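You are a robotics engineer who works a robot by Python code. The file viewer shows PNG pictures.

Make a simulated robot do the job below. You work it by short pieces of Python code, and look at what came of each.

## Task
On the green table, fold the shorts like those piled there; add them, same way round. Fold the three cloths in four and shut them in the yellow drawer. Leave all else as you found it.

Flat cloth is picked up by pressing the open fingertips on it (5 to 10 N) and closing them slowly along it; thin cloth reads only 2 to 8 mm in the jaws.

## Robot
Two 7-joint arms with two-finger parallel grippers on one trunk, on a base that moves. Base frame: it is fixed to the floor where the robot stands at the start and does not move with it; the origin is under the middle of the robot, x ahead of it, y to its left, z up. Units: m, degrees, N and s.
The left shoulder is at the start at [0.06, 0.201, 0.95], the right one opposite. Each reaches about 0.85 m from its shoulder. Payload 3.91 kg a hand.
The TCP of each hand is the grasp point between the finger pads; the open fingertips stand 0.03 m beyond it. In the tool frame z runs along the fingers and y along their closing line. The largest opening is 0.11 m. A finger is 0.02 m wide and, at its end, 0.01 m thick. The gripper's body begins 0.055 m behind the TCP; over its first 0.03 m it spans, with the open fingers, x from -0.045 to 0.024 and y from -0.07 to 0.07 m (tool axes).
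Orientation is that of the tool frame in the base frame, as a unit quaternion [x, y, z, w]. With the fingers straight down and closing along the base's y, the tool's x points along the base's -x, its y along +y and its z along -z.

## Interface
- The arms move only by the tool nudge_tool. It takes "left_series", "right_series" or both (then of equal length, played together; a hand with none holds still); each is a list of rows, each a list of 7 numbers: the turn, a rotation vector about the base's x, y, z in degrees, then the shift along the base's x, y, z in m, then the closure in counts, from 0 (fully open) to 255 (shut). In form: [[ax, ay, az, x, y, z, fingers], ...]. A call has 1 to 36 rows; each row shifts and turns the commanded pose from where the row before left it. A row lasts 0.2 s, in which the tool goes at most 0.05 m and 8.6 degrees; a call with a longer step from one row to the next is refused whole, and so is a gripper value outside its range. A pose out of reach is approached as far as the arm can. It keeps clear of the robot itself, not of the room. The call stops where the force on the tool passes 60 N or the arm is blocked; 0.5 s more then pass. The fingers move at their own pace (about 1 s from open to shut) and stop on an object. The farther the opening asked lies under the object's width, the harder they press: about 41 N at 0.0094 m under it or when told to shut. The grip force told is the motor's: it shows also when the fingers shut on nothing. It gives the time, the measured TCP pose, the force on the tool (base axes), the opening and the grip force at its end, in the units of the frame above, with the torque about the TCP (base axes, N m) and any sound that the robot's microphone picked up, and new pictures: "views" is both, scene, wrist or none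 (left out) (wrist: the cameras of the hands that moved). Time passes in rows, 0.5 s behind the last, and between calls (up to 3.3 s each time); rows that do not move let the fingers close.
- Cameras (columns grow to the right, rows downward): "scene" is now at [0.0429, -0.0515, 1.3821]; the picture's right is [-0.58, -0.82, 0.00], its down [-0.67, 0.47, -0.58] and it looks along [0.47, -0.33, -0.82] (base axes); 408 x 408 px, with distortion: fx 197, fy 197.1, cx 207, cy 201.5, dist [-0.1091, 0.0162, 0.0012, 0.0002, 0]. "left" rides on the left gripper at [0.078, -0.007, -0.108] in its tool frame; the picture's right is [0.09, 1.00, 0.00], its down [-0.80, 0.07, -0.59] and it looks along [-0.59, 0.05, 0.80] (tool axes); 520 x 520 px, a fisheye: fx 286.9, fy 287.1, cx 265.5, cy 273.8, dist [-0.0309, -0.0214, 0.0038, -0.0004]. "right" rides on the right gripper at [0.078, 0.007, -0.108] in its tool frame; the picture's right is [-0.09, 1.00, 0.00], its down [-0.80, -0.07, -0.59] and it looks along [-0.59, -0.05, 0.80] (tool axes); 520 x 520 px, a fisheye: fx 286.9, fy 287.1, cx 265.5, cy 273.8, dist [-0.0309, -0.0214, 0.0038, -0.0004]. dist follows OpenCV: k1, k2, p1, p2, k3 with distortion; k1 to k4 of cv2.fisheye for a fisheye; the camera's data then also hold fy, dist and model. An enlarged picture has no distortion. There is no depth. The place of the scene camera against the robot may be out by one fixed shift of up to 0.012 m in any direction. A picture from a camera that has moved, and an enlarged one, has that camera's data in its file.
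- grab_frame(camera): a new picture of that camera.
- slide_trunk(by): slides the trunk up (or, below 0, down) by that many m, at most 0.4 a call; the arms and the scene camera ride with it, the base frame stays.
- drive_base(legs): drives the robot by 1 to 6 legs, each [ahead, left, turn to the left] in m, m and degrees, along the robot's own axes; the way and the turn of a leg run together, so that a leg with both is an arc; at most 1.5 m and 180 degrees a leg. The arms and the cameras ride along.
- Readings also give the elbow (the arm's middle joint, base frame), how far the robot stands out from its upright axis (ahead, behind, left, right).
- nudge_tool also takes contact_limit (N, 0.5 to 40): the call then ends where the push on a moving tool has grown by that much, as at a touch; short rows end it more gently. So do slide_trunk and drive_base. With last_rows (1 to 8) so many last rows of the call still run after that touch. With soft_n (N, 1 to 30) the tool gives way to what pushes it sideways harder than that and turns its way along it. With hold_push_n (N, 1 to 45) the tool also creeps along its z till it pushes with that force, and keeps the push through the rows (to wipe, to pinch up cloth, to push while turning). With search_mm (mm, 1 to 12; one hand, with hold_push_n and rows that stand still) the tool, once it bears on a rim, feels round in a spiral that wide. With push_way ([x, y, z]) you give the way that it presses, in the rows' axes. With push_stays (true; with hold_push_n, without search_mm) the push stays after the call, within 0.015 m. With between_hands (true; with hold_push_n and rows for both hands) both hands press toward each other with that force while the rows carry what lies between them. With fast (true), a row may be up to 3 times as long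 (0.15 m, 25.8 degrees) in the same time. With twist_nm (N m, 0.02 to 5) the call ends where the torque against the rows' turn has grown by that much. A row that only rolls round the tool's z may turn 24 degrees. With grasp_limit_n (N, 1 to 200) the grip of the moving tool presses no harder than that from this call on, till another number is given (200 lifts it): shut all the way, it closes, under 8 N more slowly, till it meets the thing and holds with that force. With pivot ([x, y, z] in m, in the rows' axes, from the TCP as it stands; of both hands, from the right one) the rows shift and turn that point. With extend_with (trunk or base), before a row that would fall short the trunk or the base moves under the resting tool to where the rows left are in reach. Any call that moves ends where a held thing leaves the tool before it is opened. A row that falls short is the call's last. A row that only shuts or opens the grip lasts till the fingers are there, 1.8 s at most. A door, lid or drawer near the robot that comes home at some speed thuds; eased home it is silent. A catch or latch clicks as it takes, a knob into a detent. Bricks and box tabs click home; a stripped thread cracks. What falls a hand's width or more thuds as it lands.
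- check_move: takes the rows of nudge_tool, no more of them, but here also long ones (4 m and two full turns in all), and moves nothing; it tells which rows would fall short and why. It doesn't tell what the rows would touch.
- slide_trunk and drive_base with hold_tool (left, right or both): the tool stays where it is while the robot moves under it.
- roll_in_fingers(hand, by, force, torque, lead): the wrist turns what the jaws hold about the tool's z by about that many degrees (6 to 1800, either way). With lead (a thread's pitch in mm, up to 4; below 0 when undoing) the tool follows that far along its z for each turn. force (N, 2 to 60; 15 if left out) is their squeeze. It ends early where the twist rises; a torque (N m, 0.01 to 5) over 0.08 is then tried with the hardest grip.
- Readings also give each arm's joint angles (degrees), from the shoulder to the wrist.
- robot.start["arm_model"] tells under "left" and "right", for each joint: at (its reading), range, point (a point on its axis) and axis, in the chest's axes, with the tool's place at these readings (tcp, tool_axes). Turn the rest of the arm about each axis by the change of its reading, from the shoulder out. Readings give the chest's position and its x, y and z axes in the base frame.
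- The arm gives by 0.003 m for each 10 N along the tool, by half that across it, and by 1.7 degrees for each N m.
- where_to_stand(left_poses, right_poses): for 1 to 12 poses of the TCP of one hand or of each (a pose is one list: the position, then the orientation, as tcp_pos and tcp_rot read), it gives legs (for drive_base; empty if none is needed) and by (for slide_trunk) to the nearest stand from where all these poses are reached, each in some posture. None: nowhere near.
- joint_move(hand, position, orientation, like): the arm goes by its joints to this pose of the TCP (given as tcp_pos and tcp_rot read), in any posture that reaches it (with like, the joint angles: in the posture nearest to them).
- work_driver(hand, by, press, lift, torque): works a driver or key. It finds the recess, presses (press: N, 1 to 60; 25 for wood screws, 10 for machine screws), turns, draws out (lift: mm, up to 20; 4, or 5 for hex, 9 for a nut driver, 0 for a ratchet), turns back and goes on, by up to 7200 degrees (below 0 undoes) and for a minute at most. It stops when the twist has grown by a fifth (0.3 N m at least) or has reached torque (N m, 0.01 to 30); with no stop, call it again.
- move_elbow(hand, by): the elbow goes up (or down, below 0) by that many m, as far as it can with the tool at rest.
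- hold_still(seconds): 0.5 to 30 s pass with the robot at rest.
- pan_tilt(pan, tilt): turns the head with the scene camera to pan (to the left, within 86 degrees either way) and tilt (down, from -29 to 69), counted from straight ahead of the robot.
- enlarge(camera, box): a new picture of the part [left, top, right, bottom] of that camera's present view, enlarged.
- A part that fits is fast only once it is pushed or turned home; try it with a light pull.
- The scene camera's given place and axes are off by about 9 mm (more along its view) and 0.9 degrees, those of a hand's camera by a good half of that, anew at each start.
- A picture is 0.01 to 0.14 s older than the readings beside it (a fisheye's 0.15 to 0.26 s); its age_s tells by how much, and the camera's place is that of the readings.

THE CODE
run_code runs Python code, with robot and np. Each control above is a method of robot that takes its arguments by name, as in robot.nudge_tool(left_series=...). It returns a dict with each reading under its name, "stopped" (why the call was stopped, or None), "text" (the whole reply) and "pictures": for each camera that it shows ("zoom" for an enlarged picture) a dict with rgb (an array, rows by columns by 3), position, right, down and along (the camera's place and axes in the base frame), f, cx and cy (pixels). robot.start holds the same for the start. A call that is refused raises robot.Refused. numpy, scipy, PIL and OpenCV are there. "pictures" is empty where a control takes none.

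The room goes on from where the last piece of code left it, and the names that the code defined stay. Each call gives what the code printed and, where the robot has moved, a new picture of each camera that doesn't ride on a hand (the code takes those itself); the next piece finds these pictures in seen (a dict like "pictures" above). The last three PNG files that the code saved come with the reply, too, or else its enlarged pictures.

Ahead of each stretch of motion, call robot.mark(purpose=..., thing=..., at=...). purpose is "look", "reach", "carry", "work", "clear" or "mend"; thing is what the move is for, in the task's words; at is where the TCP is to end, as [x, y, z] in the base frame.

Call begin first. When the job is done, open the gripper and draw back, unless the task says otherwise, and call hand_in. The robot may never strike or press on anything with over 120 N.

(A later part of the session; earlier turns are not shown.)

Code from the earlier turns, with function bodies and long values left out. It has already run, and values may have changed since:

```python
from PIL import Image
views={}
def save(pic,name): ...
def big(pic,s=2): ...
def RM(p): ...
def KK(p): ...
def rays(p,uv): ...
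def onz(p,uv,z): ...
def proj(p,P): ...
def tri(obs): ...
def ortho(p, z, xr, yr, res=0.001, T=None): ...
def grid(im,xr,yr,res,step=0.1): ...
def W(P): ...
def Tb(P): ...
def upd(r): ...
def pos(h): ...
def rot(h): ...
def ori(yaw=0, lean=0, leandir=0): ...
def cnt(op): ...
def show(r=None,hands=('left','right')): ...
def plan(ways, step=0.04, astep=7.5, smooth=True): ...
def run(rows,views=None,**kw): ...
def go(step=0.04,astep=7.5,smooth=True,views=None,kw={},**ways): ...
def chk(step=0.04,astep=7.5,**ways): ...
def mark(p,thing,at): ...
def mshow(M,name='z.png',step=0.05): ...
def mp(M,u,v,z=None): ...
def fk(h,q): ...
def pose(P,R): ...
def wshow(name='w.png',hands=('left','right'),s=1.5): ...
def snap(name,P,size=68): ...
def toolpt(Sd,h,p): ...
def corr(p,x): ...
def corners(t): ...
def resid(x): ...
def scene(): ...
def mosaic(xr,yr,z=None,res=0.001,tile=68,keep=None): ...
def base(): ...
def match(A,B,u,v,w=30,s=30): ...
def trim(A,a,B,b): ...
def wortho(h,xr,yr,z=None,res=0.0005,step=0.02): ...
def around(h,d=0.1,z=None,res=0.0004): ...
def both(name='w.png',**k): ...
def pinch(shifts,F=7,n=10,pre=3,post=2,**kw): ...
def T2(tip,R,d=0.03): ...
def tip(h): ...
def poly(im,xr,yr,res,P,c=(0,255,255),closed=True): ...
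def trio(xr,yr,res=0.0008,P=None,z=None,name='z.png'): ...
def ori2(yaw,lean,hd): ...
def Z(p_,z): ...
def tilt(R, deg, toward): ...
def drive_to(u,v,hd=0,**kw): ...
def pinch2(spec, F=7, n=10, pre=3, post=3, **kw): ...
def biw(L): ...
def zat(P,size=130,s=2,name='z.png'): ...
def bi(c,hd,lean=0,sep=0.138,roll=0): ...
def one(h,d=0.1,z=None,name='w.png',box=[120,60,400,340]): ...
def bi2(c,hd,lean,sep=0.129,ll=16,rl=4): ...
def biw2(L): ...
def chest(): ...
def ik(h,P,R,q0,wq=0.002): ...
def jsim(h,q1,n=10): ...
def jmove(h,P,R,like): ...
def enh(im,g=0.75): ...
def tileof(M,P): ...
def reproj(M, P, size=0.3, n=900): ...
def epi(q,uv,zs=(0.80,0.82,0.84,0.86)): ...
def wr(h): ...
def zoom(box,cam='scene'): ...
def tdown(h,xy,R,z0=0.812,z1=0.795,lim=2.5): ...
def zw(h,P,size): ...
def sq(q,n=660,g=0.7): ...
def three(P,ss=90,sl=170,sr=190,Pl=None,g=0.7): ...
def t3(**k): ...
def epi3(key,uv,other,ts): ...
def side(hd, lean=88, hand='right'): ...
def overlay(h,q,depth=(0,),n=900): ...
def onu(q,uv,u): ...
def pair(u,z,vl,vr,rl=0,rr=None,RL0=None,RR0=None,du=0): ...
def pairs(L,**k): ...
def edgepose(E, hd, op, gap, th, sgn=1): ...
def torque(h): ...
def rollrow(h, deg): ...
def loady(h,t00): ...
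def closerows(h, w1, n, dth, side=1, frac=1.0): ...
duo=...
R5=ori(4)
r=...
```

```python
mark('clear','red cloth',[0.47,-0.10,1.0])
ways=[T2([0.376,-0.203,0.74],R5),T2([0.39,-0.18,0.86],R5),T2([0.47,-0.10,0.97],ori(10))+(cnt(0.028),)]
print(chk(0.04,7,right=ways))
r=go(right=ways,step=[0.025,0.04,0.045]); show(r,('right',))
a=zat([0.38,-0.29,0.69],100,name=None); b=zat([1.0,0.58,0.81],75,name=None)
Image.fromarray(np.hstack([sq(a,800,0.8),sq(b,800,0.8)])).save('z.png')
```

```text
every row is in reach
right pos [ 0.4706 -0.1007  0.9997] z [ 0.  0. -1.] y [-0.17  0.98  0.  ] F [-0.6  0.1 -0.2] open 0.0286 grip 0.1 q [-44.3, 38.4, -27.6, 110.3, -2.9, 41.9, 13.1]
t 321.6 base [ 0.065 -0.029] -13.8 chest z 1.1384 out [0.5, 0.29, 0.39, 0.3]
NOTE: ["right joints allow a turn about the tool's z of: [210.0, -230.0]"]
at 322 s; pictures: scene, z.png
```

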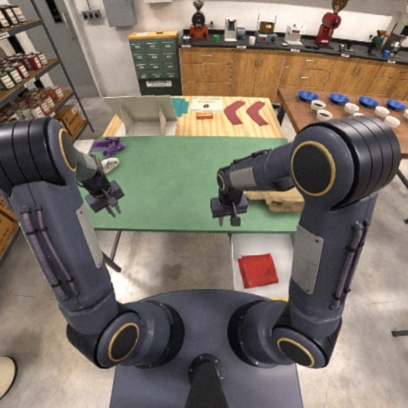

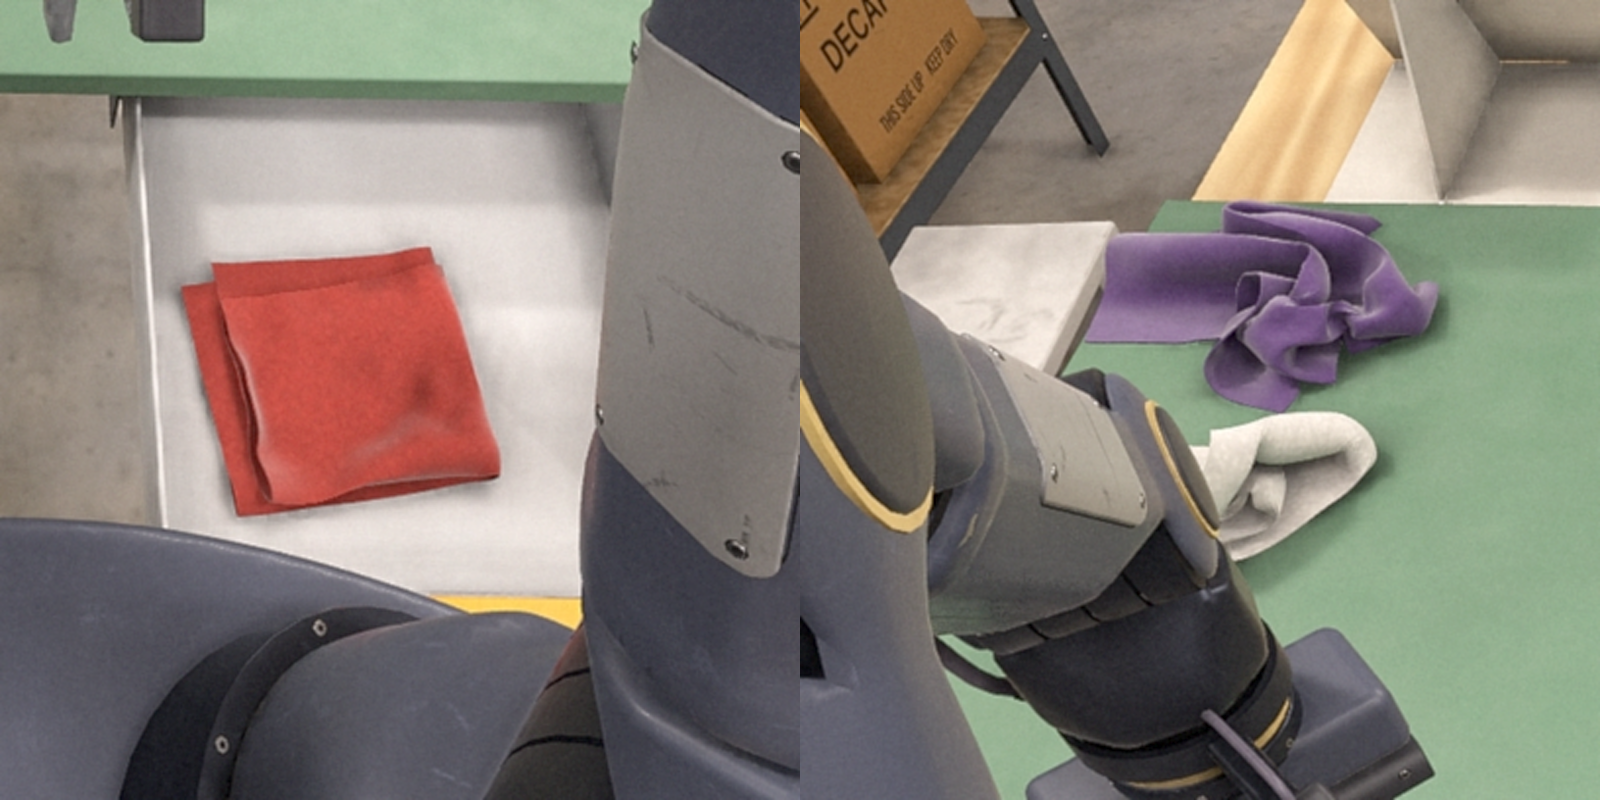

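```python
mark('reach','white cloth',[0.71,0.63,1.0])
r=drive_to(0.27,0.30); show(r)
duo('left',(0.74,1.08),(0.40,0.72),0.805,res=0.0004)
```

```text
left pos [0.7058 0.6414 0.9998] z [ 0. -0. -1.] y [-0.66  0.75 -0.  ] F [-0.   0.1  0. ] open 0.0124 grip 0.1 q [-20.8, 34.8, -49.2, 102.2, 10.0, 46.1, 13.8]
right pos [0.6681 0.2347 0.9997] z [ 0.  0. -1.] y [-0.17  0.98  0.  ] F [-0.7  0.2 -0.3] open 0.0286 grip 0.0 q [-44.3, 38.4, -27.6, 110.3, -2.9, 41.9, 13.1]
t 324.4 base [0.263 0.307] -13.6 chest z 1.1384 out [0.5, 0.29, 0.39, 0.3]
at 324 s; pictures: scene, z.png
```

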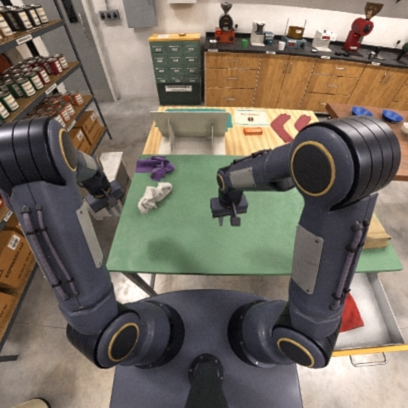

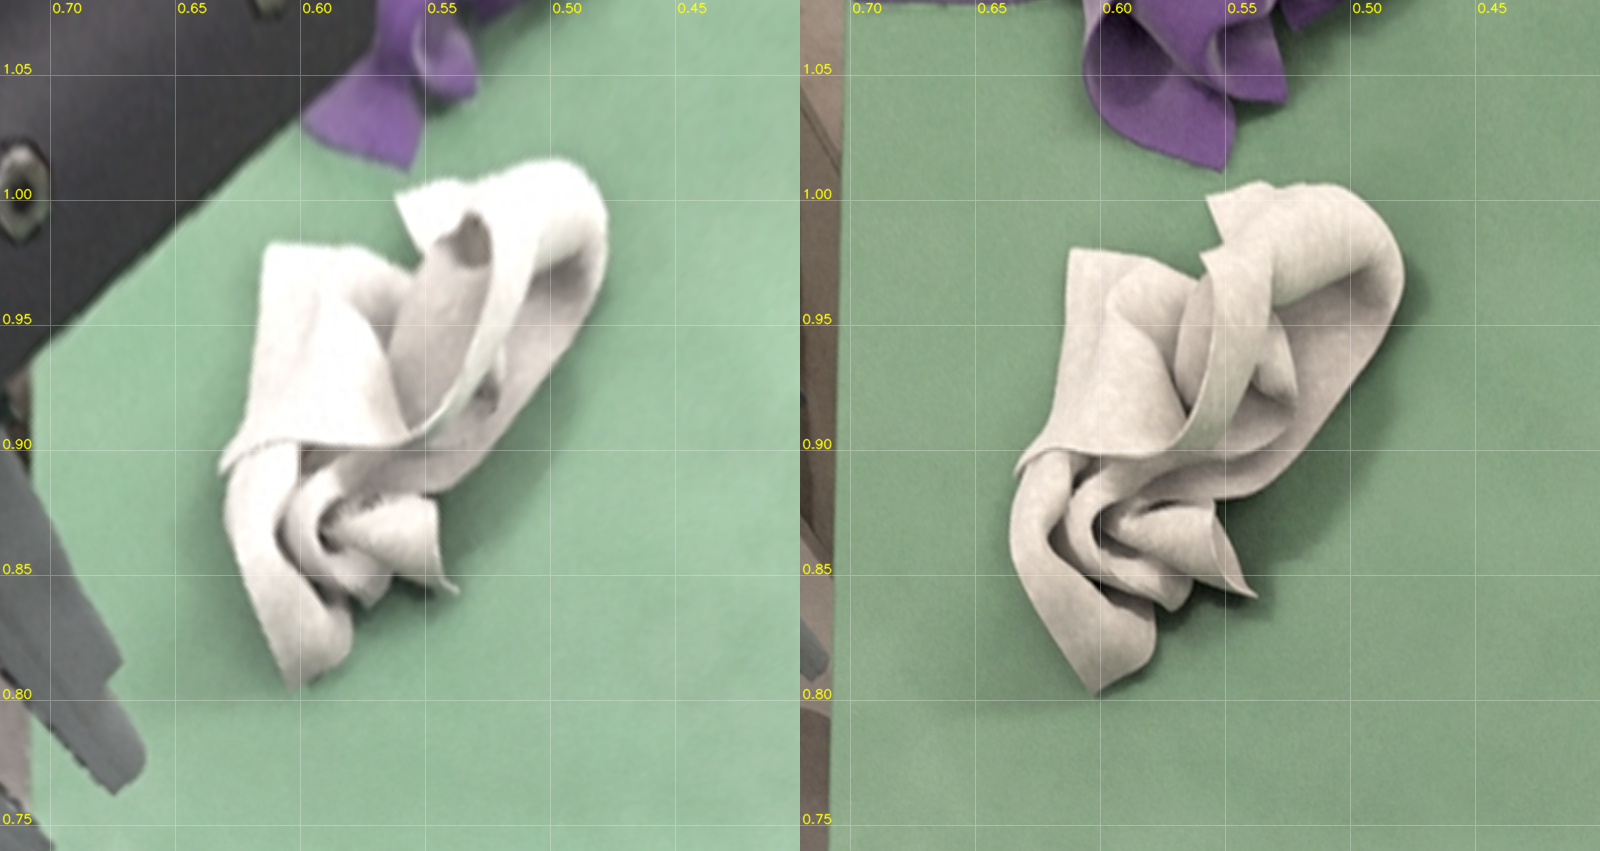

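```python
V=three([0.9,0.56,0.815],ss=58,sl=170,sr=150,g=1.2)
a=zat([0.86,0.585,0.815],36,name=None); b=zat([0.96,0.56,0.815],36,name=None)
Image.fromarray(np.hstack([sq(a,900,1.3),sq(b,900,1.3)])).save('w.png')
```

```text
at 324 s; pictures: z.png, w.png
```

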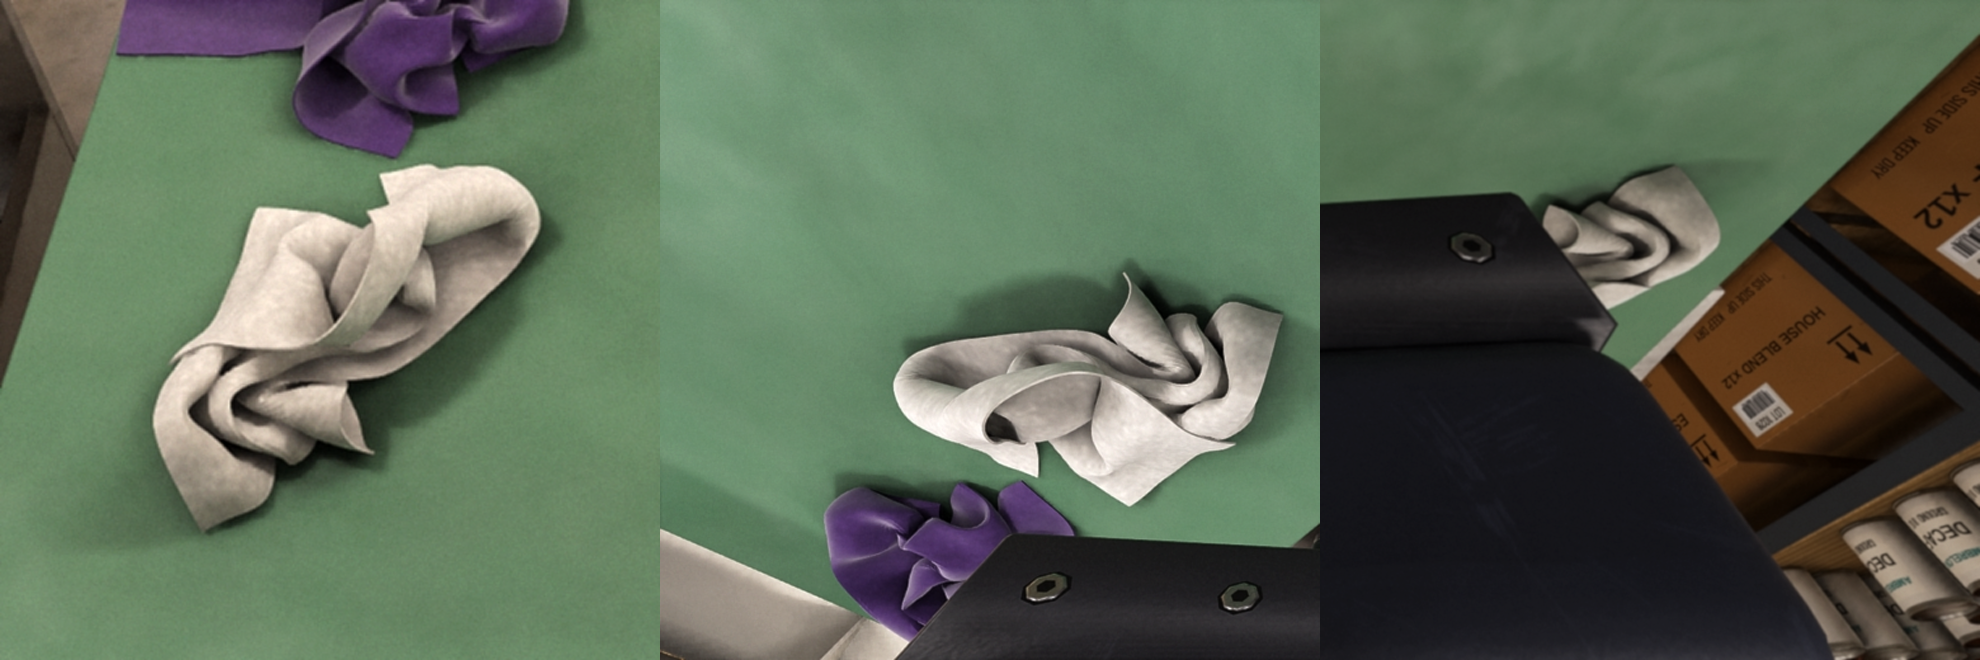

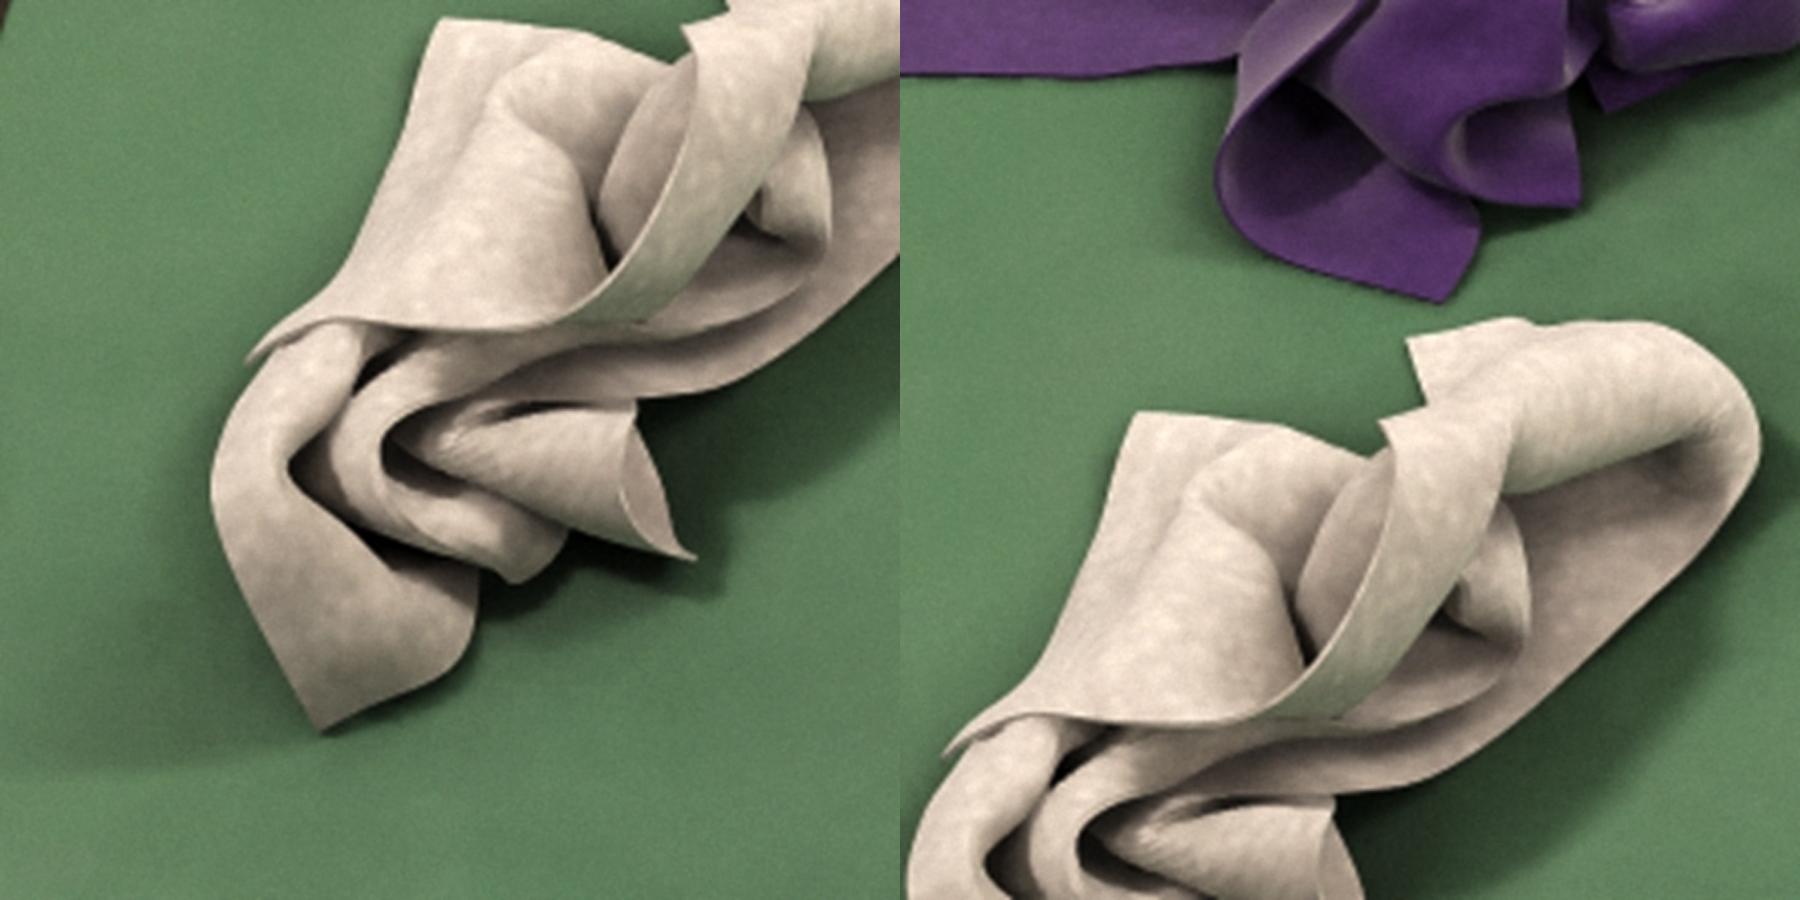

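```python
print('B');t3(s=(172,360),l=(1234,445))
print('D');t3(s=(374,454),l=(1123,272))
print('E');t3(s=(204,532),l=(1283,314),r=(1673,165))
print('A');t3(s=(257,208),l=(1130,505))
print('C');t3(s=(379,173),l=(1038,477))
print('D2');t3(s=(346,381),l=(1110,333))
a=zw('left',[0.85,0.575,0.815],85); b=zw('right',[0.85,0.575,0.815],60)
Image.fromarray(np.hstack([sq(a,900,1.2),sq(b,900,0.8)])).save('w.png')
```

```text
B
[0.8936 0.6347 0.8025] [0.0002 0.0002]
D
[0.8429 0.5372 0.8042] [0.0011 0.0011]
E
[0.8038 0.6039 0.8064] [0.003  0.0019 0.0038]
A
[0.9858 0.6145 0.7993] [0.0009 0.0009]
C
[1.013  0.5622 0.7937] [0.0012 0.0012]
D2
[0.8687 0.55   0.8195] [0.0005 0.0005]
at 324 s; pictures: w.png
```

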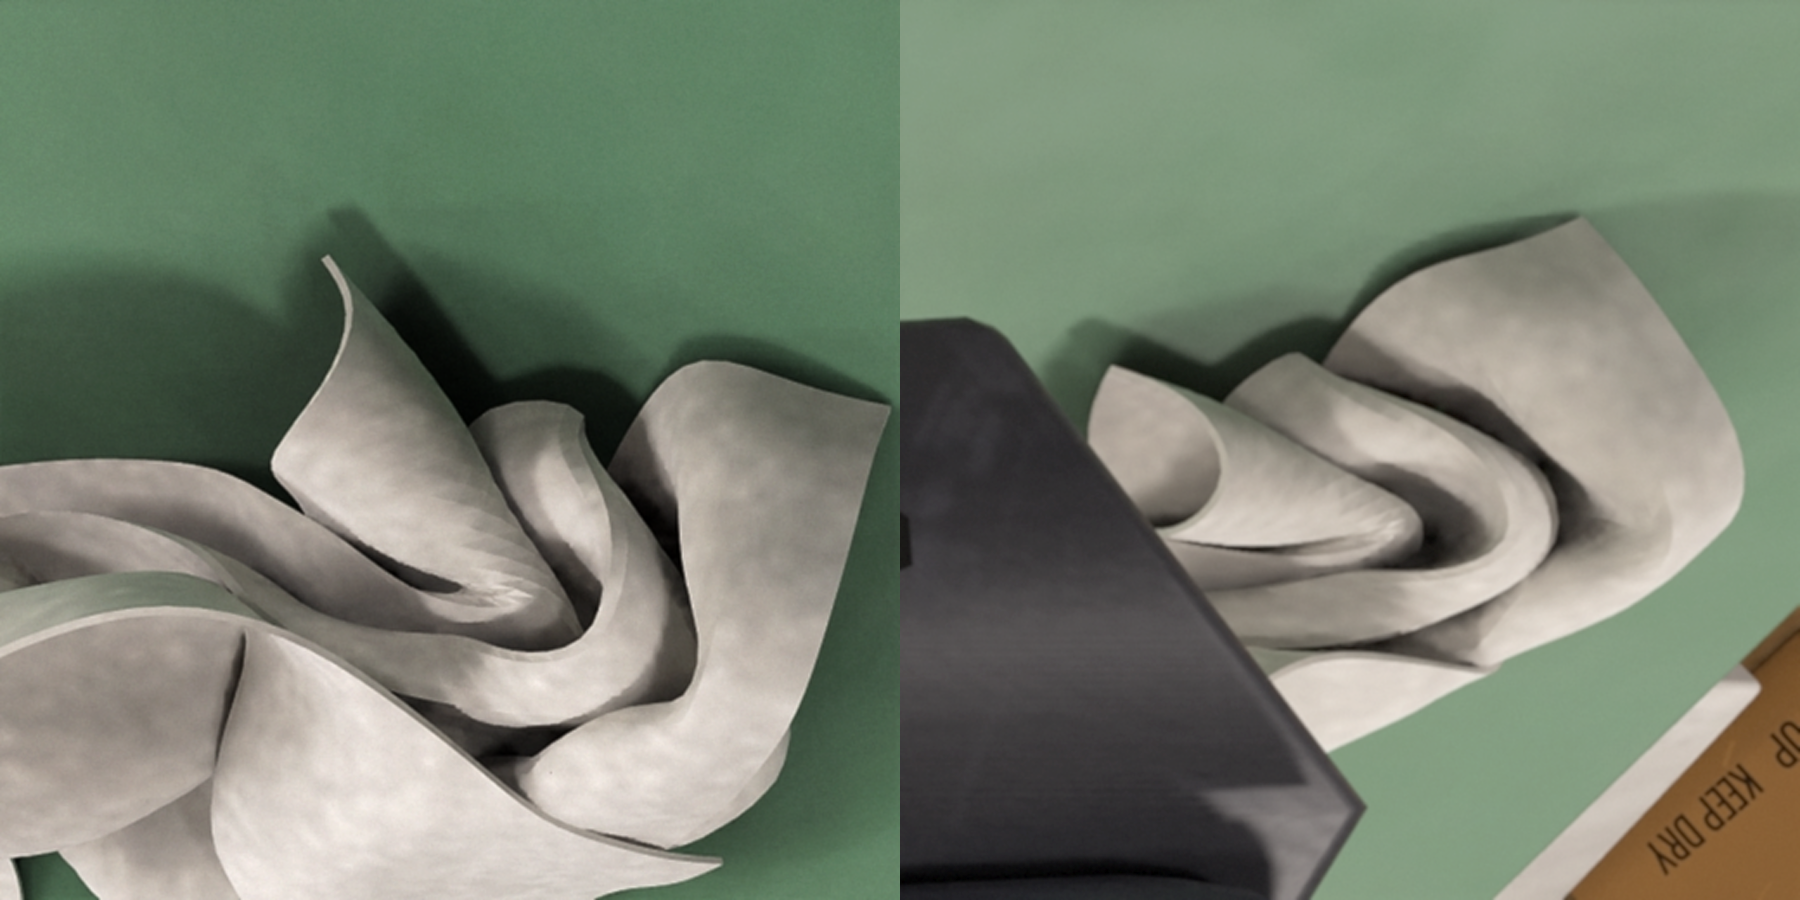

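```python
print('D');D=t3(s=(374,454),l=(1123,272),r=(1548,205)); t3(l=(1123,272),r=(1548,205)); t3(s=(374,454),r=(1548,205))
print('E');t3(l=(1283,314),r=(1673,165)); t3(s=(204,532),r=(1673,165)); t3(s=(204,532),l=(1283,314))
V3=views['V3']
for i,uv in ((0,(374,454)),(1,(1123-660,272)),(2,(1548-1320,205))):
    q=V3[i]; print([Tb(onz(q,np.array(uv)*q['rgb'].shape[0]/660,z)).round(4) for z in (0.805,0.81,0.815)])
for lean in (40,50,60):
  for hd in (55,65):
    for flip in (0,180):
        R=ori(hd+flip,lean,hd); t=np.array([0.851,0.553,0.811])
        ways=[T2(t-R.apply([0,0,0.05]),R),T2(t,R)]
        print(lean,hd,flip,chk(0.05,8,right=ways)[:80])
```

```text
D
[0.8393 0.5369 0.8123] [0.0031 0.0014 0.0029]
[0.8404 0.538  0.813 ] [0.0016 0.0016]
[0.8354 0.533  0.8176] [0.0024 0.0024]
E
[0.8049 0.6049 0.8071] [0.0026 0.0026]
[0.8022 0.6007 0.8099] [0.003 0.003]
[0.8079 0.6061 0.7952] [0.0001 0.0001]
[array([[0.841 , 0.5369, 0.805 ]]), array([[0.8377, 0.5354, 0.81  ]]), array([[0.8343, 0.5339, 0.815 ]])]
[array([[0.8436, 0.5371, 0.805 ]]), array([[0.8405, 0.5379, 0.81  ]]), array([[0.8373, 0.5387, 0.815 ]])]
[array([[0.8493, 0.547 , 0.805 ]]), array([[0.845 , 0.5418, 0.81  ]]), array([[0.8407, 0.5365, 0.815 ]])]
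40 55 0 every row is in reach
40 55 180 every row is in reach
40 65 0 every row is in reach
40 65 180 every row is in reach
50 55 0 every row is in reach
50 55 180 every row is in reach
50 65 0 every row is in reach
50 65 180 every row is in reach
60 55 0 every row is in reach
60 55 180 every row is in reach
60 65 0 every row is in reach
60 65 180 every row is in reach
at 324 s; pictures: scene
```

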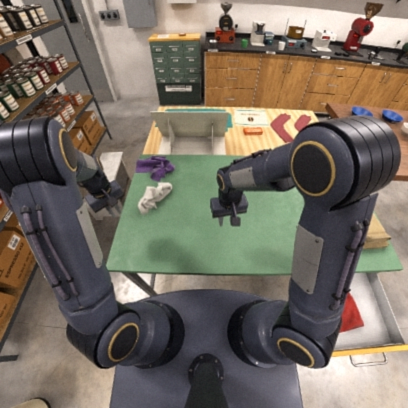

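```python
RD=ori(60,45,60); tD=np.array([0.849,0.552,0.810])
mark('reach','white cloth',list(T2(tD,RD)[0]))
ways=[T2([0.76,0.40,0.91],ori(45,30,55)),T2(tD-RD.apply([0,0,0.045]),RD)+(cnt(0.026),)]
r=go(right=ways,step=[0.045,0.03]); show(r,('right',))
V=three([0.846,0.548,0.815],ss=34,sl=90,sr=170,g=1.1)
```

```text
right pos [0.8215 0.5063 0.8629] z [ 0.35  0.61 -0.71] y [-0.87  0.5   0.  ] F [-1.6 -0.9  0.1] open 0.0257 grip 0.1 q [-19.5, 80.2, 11.8, 73.3, -19.5, 0.1, -25.7]
t 327.4 base [0.263 0.307] -13.6 chest z 1.1384 out [0.59, 0.29, 0.39, 0.29]
NOTE: ["right joints allow a turn about the tool's z of: [360.0, -290.0]"]
at 327 s; pictures: scene, z.png
```

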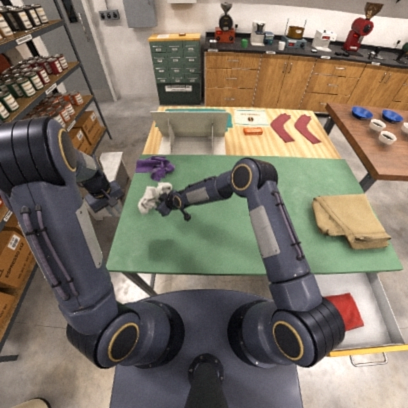

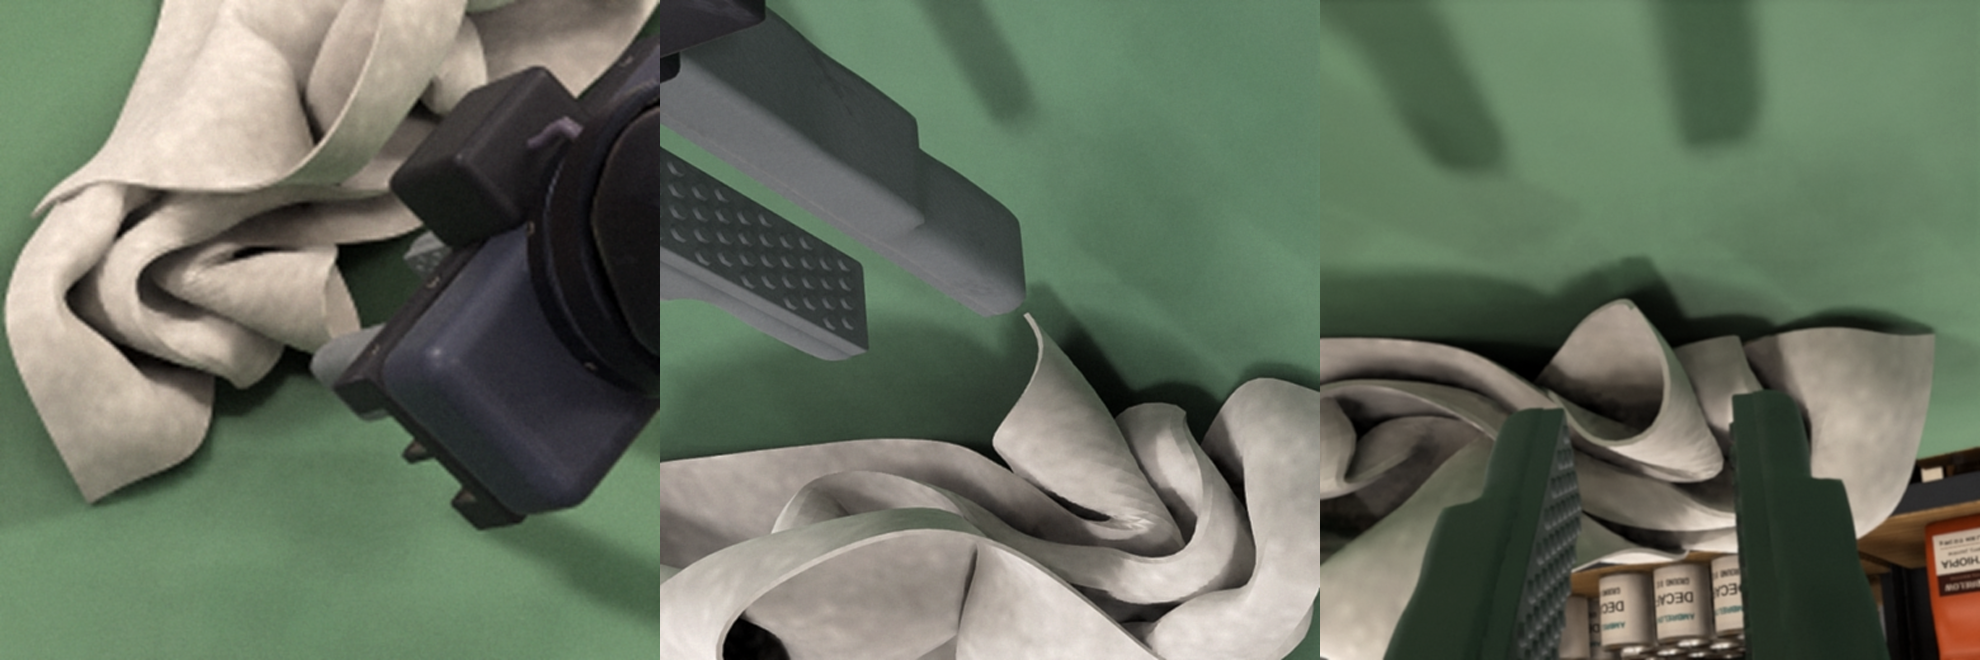

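```python
def curve3(ka,pa,kb,pb,n=60):
    V3=views['V3']; out=[]
    def dens(p):
        p=np.array(p,float); s=np.r_[0,np.cumsum(np.linalg.norm(np.diff(p,axis=0),axis=1))]; t=np.linspace(0,s[-1],n)
        return np.c_[np.interp(t,s,p[:,0]),np.interp(t,s,p[:,1])]
    def ob(k,uv):
        i='slr'.index(k); q=V3[i]; return (q,(np.array(uv,float)-[660*i,0])*q['rgb'].shape[0]/660)
    B=dens(pb)
    for a in pa:
        res=[tri([ob(ka,a),ob(kb,b)]) for b in B]; e=np.array([np.max(x[1]) for x in res]); i=e.argmin()
        out.append(Tb(res[i][0])); print(a,B[i].round(),out[-1].round(4),e[i].round(4))
    return np.array(out)
t3(l=(1028,315),r=(1628,303))
c=curve3('l',[(1036,330),(1040,350),(1034,380),(1015,410),(995,440)],'r',[(1628,303),(1648,325),(1662,355),(1665,390),(1650,425),(1622,442),(1590,435),(1560,410)])
a=zw('right',[0.846,0.548,0.815],80); b=zw('left',[0.846,0.548,0.815],50)
Image.fromarray(np.hstack([sq(a,800,0.9),sq(b,800,1.0)])).save('w.png')
```

```text
[0.8431 0.5366 0.8063] [0.0006 0.0006]
(1036, 330) [1647.  324.] [0.8421 0.5403 0.8099] 0.0001
(1040, 350) [1662.  357.] [0.8418 0.5441 0.8156] 0.0001
(1034, 380) [1660.  401.] [0.8449 0.5474 0.8225] 0.0001
(1015, 410) [1641.  431.] [0.851  0.5486 0.827 ] 0.0002
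(995, 440) [1596.  436.] [0.8621 0.5487 0.8255] 0.0001
at 327 s; pictures: w.png
```

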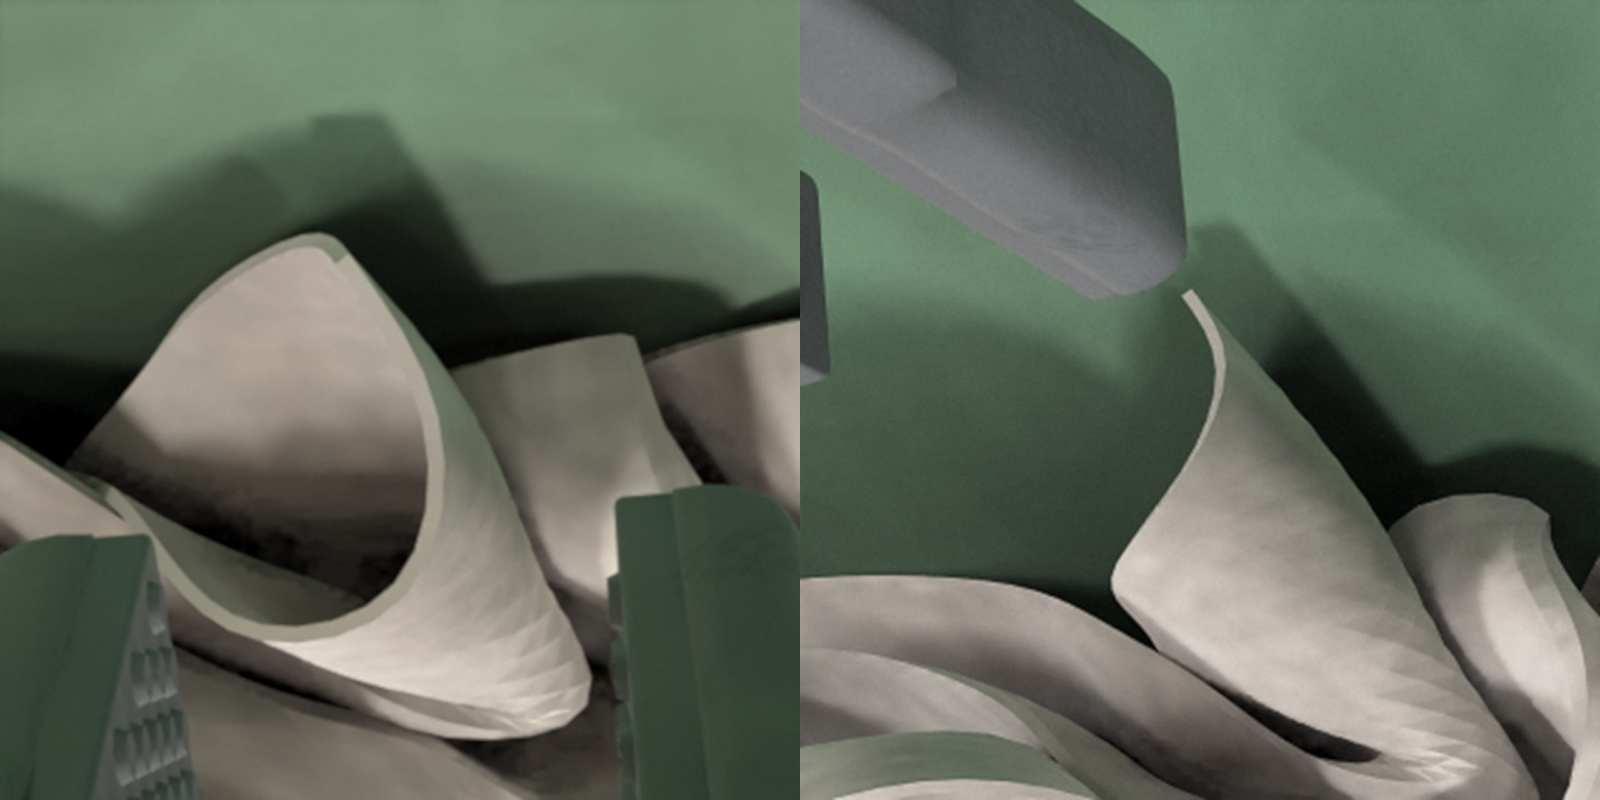

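```python
RD=ori(60,48,60); a_=np.array([0.5,0.866,0]); tD=np.array([0.8496,0.5545,0.8115])
mark('reach','white cloth',list(T2(tD,RD)[0]))
ways=[T2(tD-a_*0.022+[0,0,0.004],RD)+(cnt(0.017),),T2(tD-a_*0.012+[0,0,0.0005],RD),T2(tD,RD)]
r=go(right=ways,step=[0.012,0.006,0.006],smooth=False,kw=dict(contact_limit=4)); show(r,('right',)); print(tip('right'))
V=three([0.846,0.548,0.815],ss=34,sl=70,sr=150,g=0.9)
```

```text
right pos [0.8391 0.5351 0.8314] z [ 0.37  0.64 -0.67] y [-0.87  0.5  -0.  ] F [-1.8 -0.8  0.2] open 0.0165 grip 0.0 q [-18.2, 89.2, 15.6, 62.9, -22.2, -0.5, -27.8]
t 330.0 base [0.263 0.307] -13.6 chest z 1.1384 out [0.61, 0.29, 0.39, 0.29]
NOTE: ["right joints allow a turn about the tool's z of: [340.0, -260.0]"]
[0.85031674 0.55434322 0.81135289]
at 330 s; pictures: scene, z.png
```

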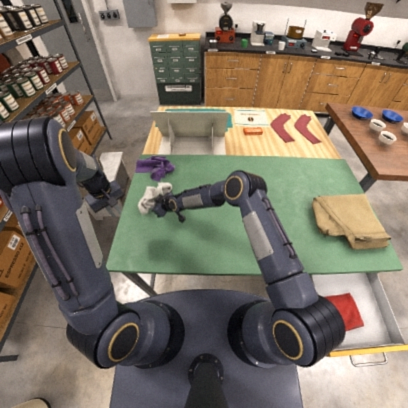

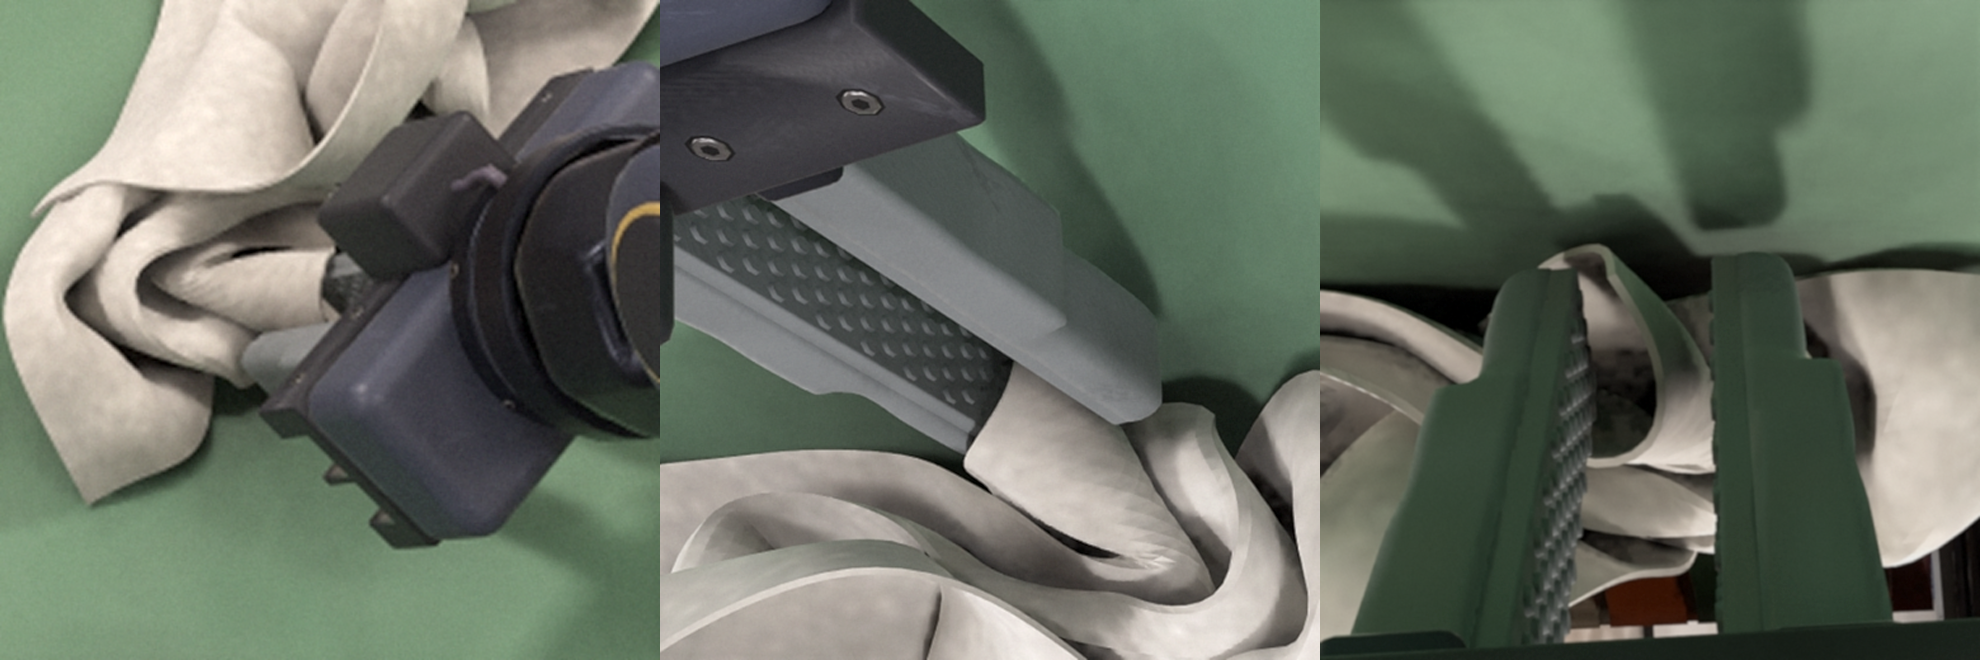

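```python
mark('reach','white cloth',list(T2(tD+a_*0.003,RD)[0]))
r=go(right=[T2(tD+a_*0.003,RD)+(cnt(0.012),),T2(tD+a_*0.003,RD)+(255,),T2(tD+a_*0.003,RD)+(255,)],step=0.006,smooth=False); show(r,('right',))
RHg=side(88,5)
wr_=[T2([0.84,0.53,0.90],ori(62,40,62)),T2([0.79,0.38,1.10],side(75,20)),T2([0.73,0.22,1.24],RHg)]
for RLs in (side(-85,80),side(-70,80),side(-60,75)):
    wl=[(pos('left')+[-0.02,0,0.02],ori(20)),(np.array([0.66,0.60,1.03]),ori(-40,40,-70)),T2([0.70,0.44,1.0],RLs)]
    print(chk(0.045,8,right=wr_,left=wl)[:300])
```

```text
right pos [0.8399 0.5376 0.8318] z [ 0.37  0.65 -0.67] y [-0.87  0.5   0.  ] F [-1.6 -1.1  0.3] open 0.0019 grip 40.0 q [-18.1, 89.5, 16.1, 62.2, -22.3, 0.0, -27.9]
t 331.3 base [0.263 0.307] -13.6 chest z 1.1384 out [0.61, 0.29, 0.39, 0.29]
NOTE: ["right joints allow a turn about the tool's z of: [300.0, -200.0]"]
every row is in reach
every row is in reach
every row is in reach
at 331 s; pictures: scene
```

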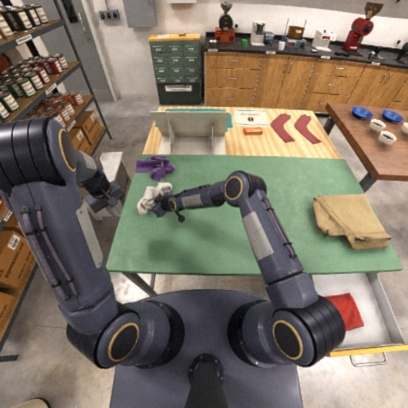

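```python
mark('work','white cloth',[0.73,0.22,1.27])
wl=[(pos('left')+[-0.02,0,0.02],ori(20)),(np.array([0.66,0.61,1.03]),ori(-35,38,-65),cnt(0.028)),T2([0.69,0.44,1.0],side(-75,82))]
r=go(right=wr_,left=wl,step=0.035,astep=7); show(r)
V=three([0.73,0.24,1.05],ss=130,sl=330,sr=330,g=0.9)
```

```text
left pos [0.6817 0.468  1.0042] z [ 0.26 -0.96 -0.14] y [0.97 0.26 0.  ] F [-0.   0.2 -0.2] open 0.0275 grip 0.0 q [34.5, 44.1, 4.3, 113.5, 64.6, 67.9, -161.7]
right pos [0.7299 0.217  1.2714] z [ 0.    0.09 -1.  ] y [-1.    0.03 -0.  ] F [-1.1  0.3 -0.3] open 0.0019 grip 41.0 q [-14.5, 25.4, 19.3, 69.5, -21.0, 94.2, -55.6]
t 336.0 base [0.263 0.307] -13.6 chest z 1.1383 out [0.52, 0.29, 0.48, 0.35]
NOTE: ["left joints allow a turn about the tool's z of: [10.0, -340.0]", "right joints allow a turn about the tool's z of: [240.0, -130.0]"]
at 337 s; pictures: scene, z.png
```

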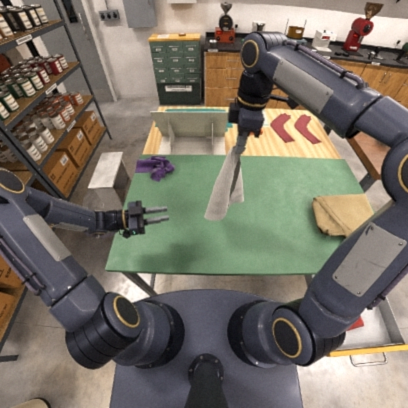

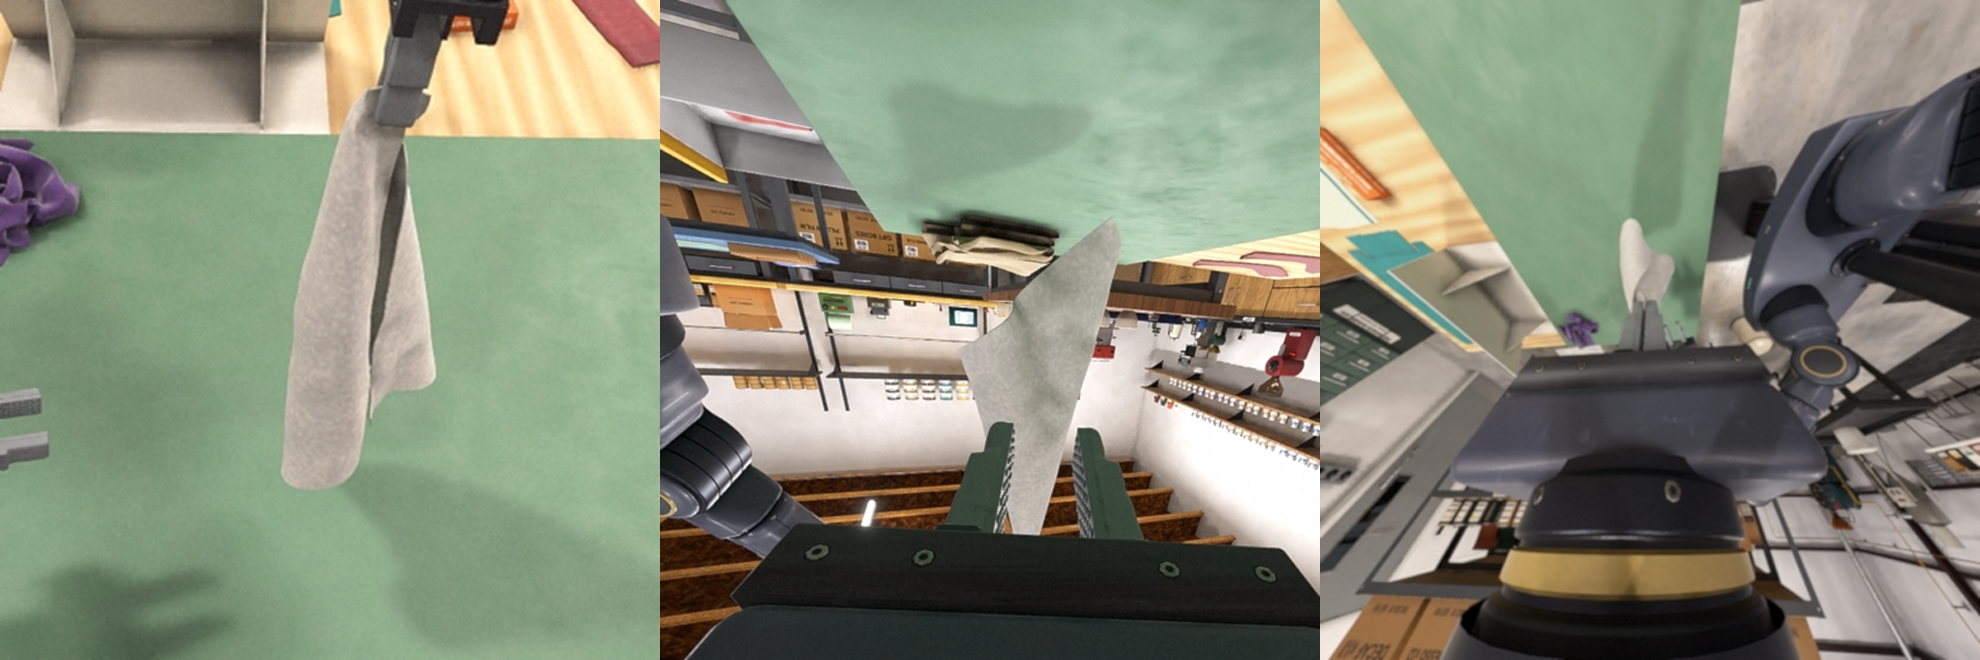

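```python
V=three([0.72,0.22,1.0],ss=72,sl=210,sr=90,g=1.0)
```

```text
at 340 s; pictures: z.png
```

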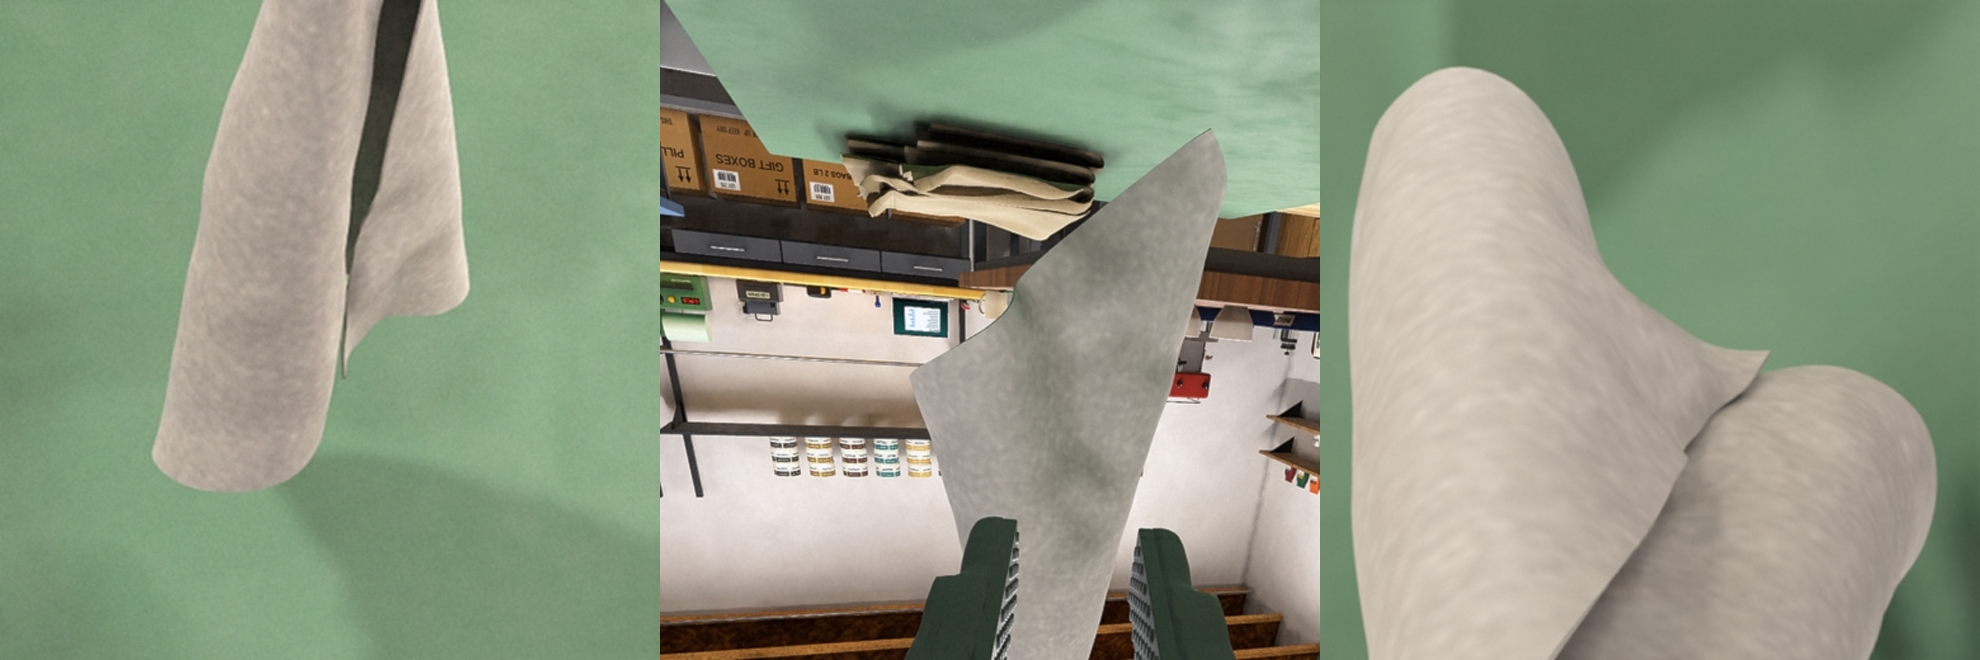

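```python
N=t3(s=(345,378),r=(1768,352)); print(np.linalg.norm(N-tip('right')))
t3(s=(235,491),l=(912,375),r=(1930,470))
t3(s=(235,491),l=(912,375))
V3=views['V3']
L=Tb(onz(V3[1],np.array([1211-660,129])*V3[1]['rgb'].shape[0]/660,0.87)); print(L)
a=zat(N,30,name=None); b=zw('right',N,45)
Image.fromarray(np.hstack([sq(a,800,0.8),sq(b,800,0.9)])).save('w.png')
print(Tb(a['position']),Tb(b['position']))
```

```text
[0.6931 0.2168 1.0066] [0.0013 0.0013]
0.23776937428862394
[0.6575 0.2566 0.9791] [0.0016 0.0029 0.0038]
[0.6597 0.2579 0.9781] [0.0006 0.0006]
[[0.79327533 0.25001969 0.87      ]]
[0.31579812 0.30491635 1.58071267] [0.71800845 0.13081569 1.37173986]
at 341 s; pictures: w.png
```

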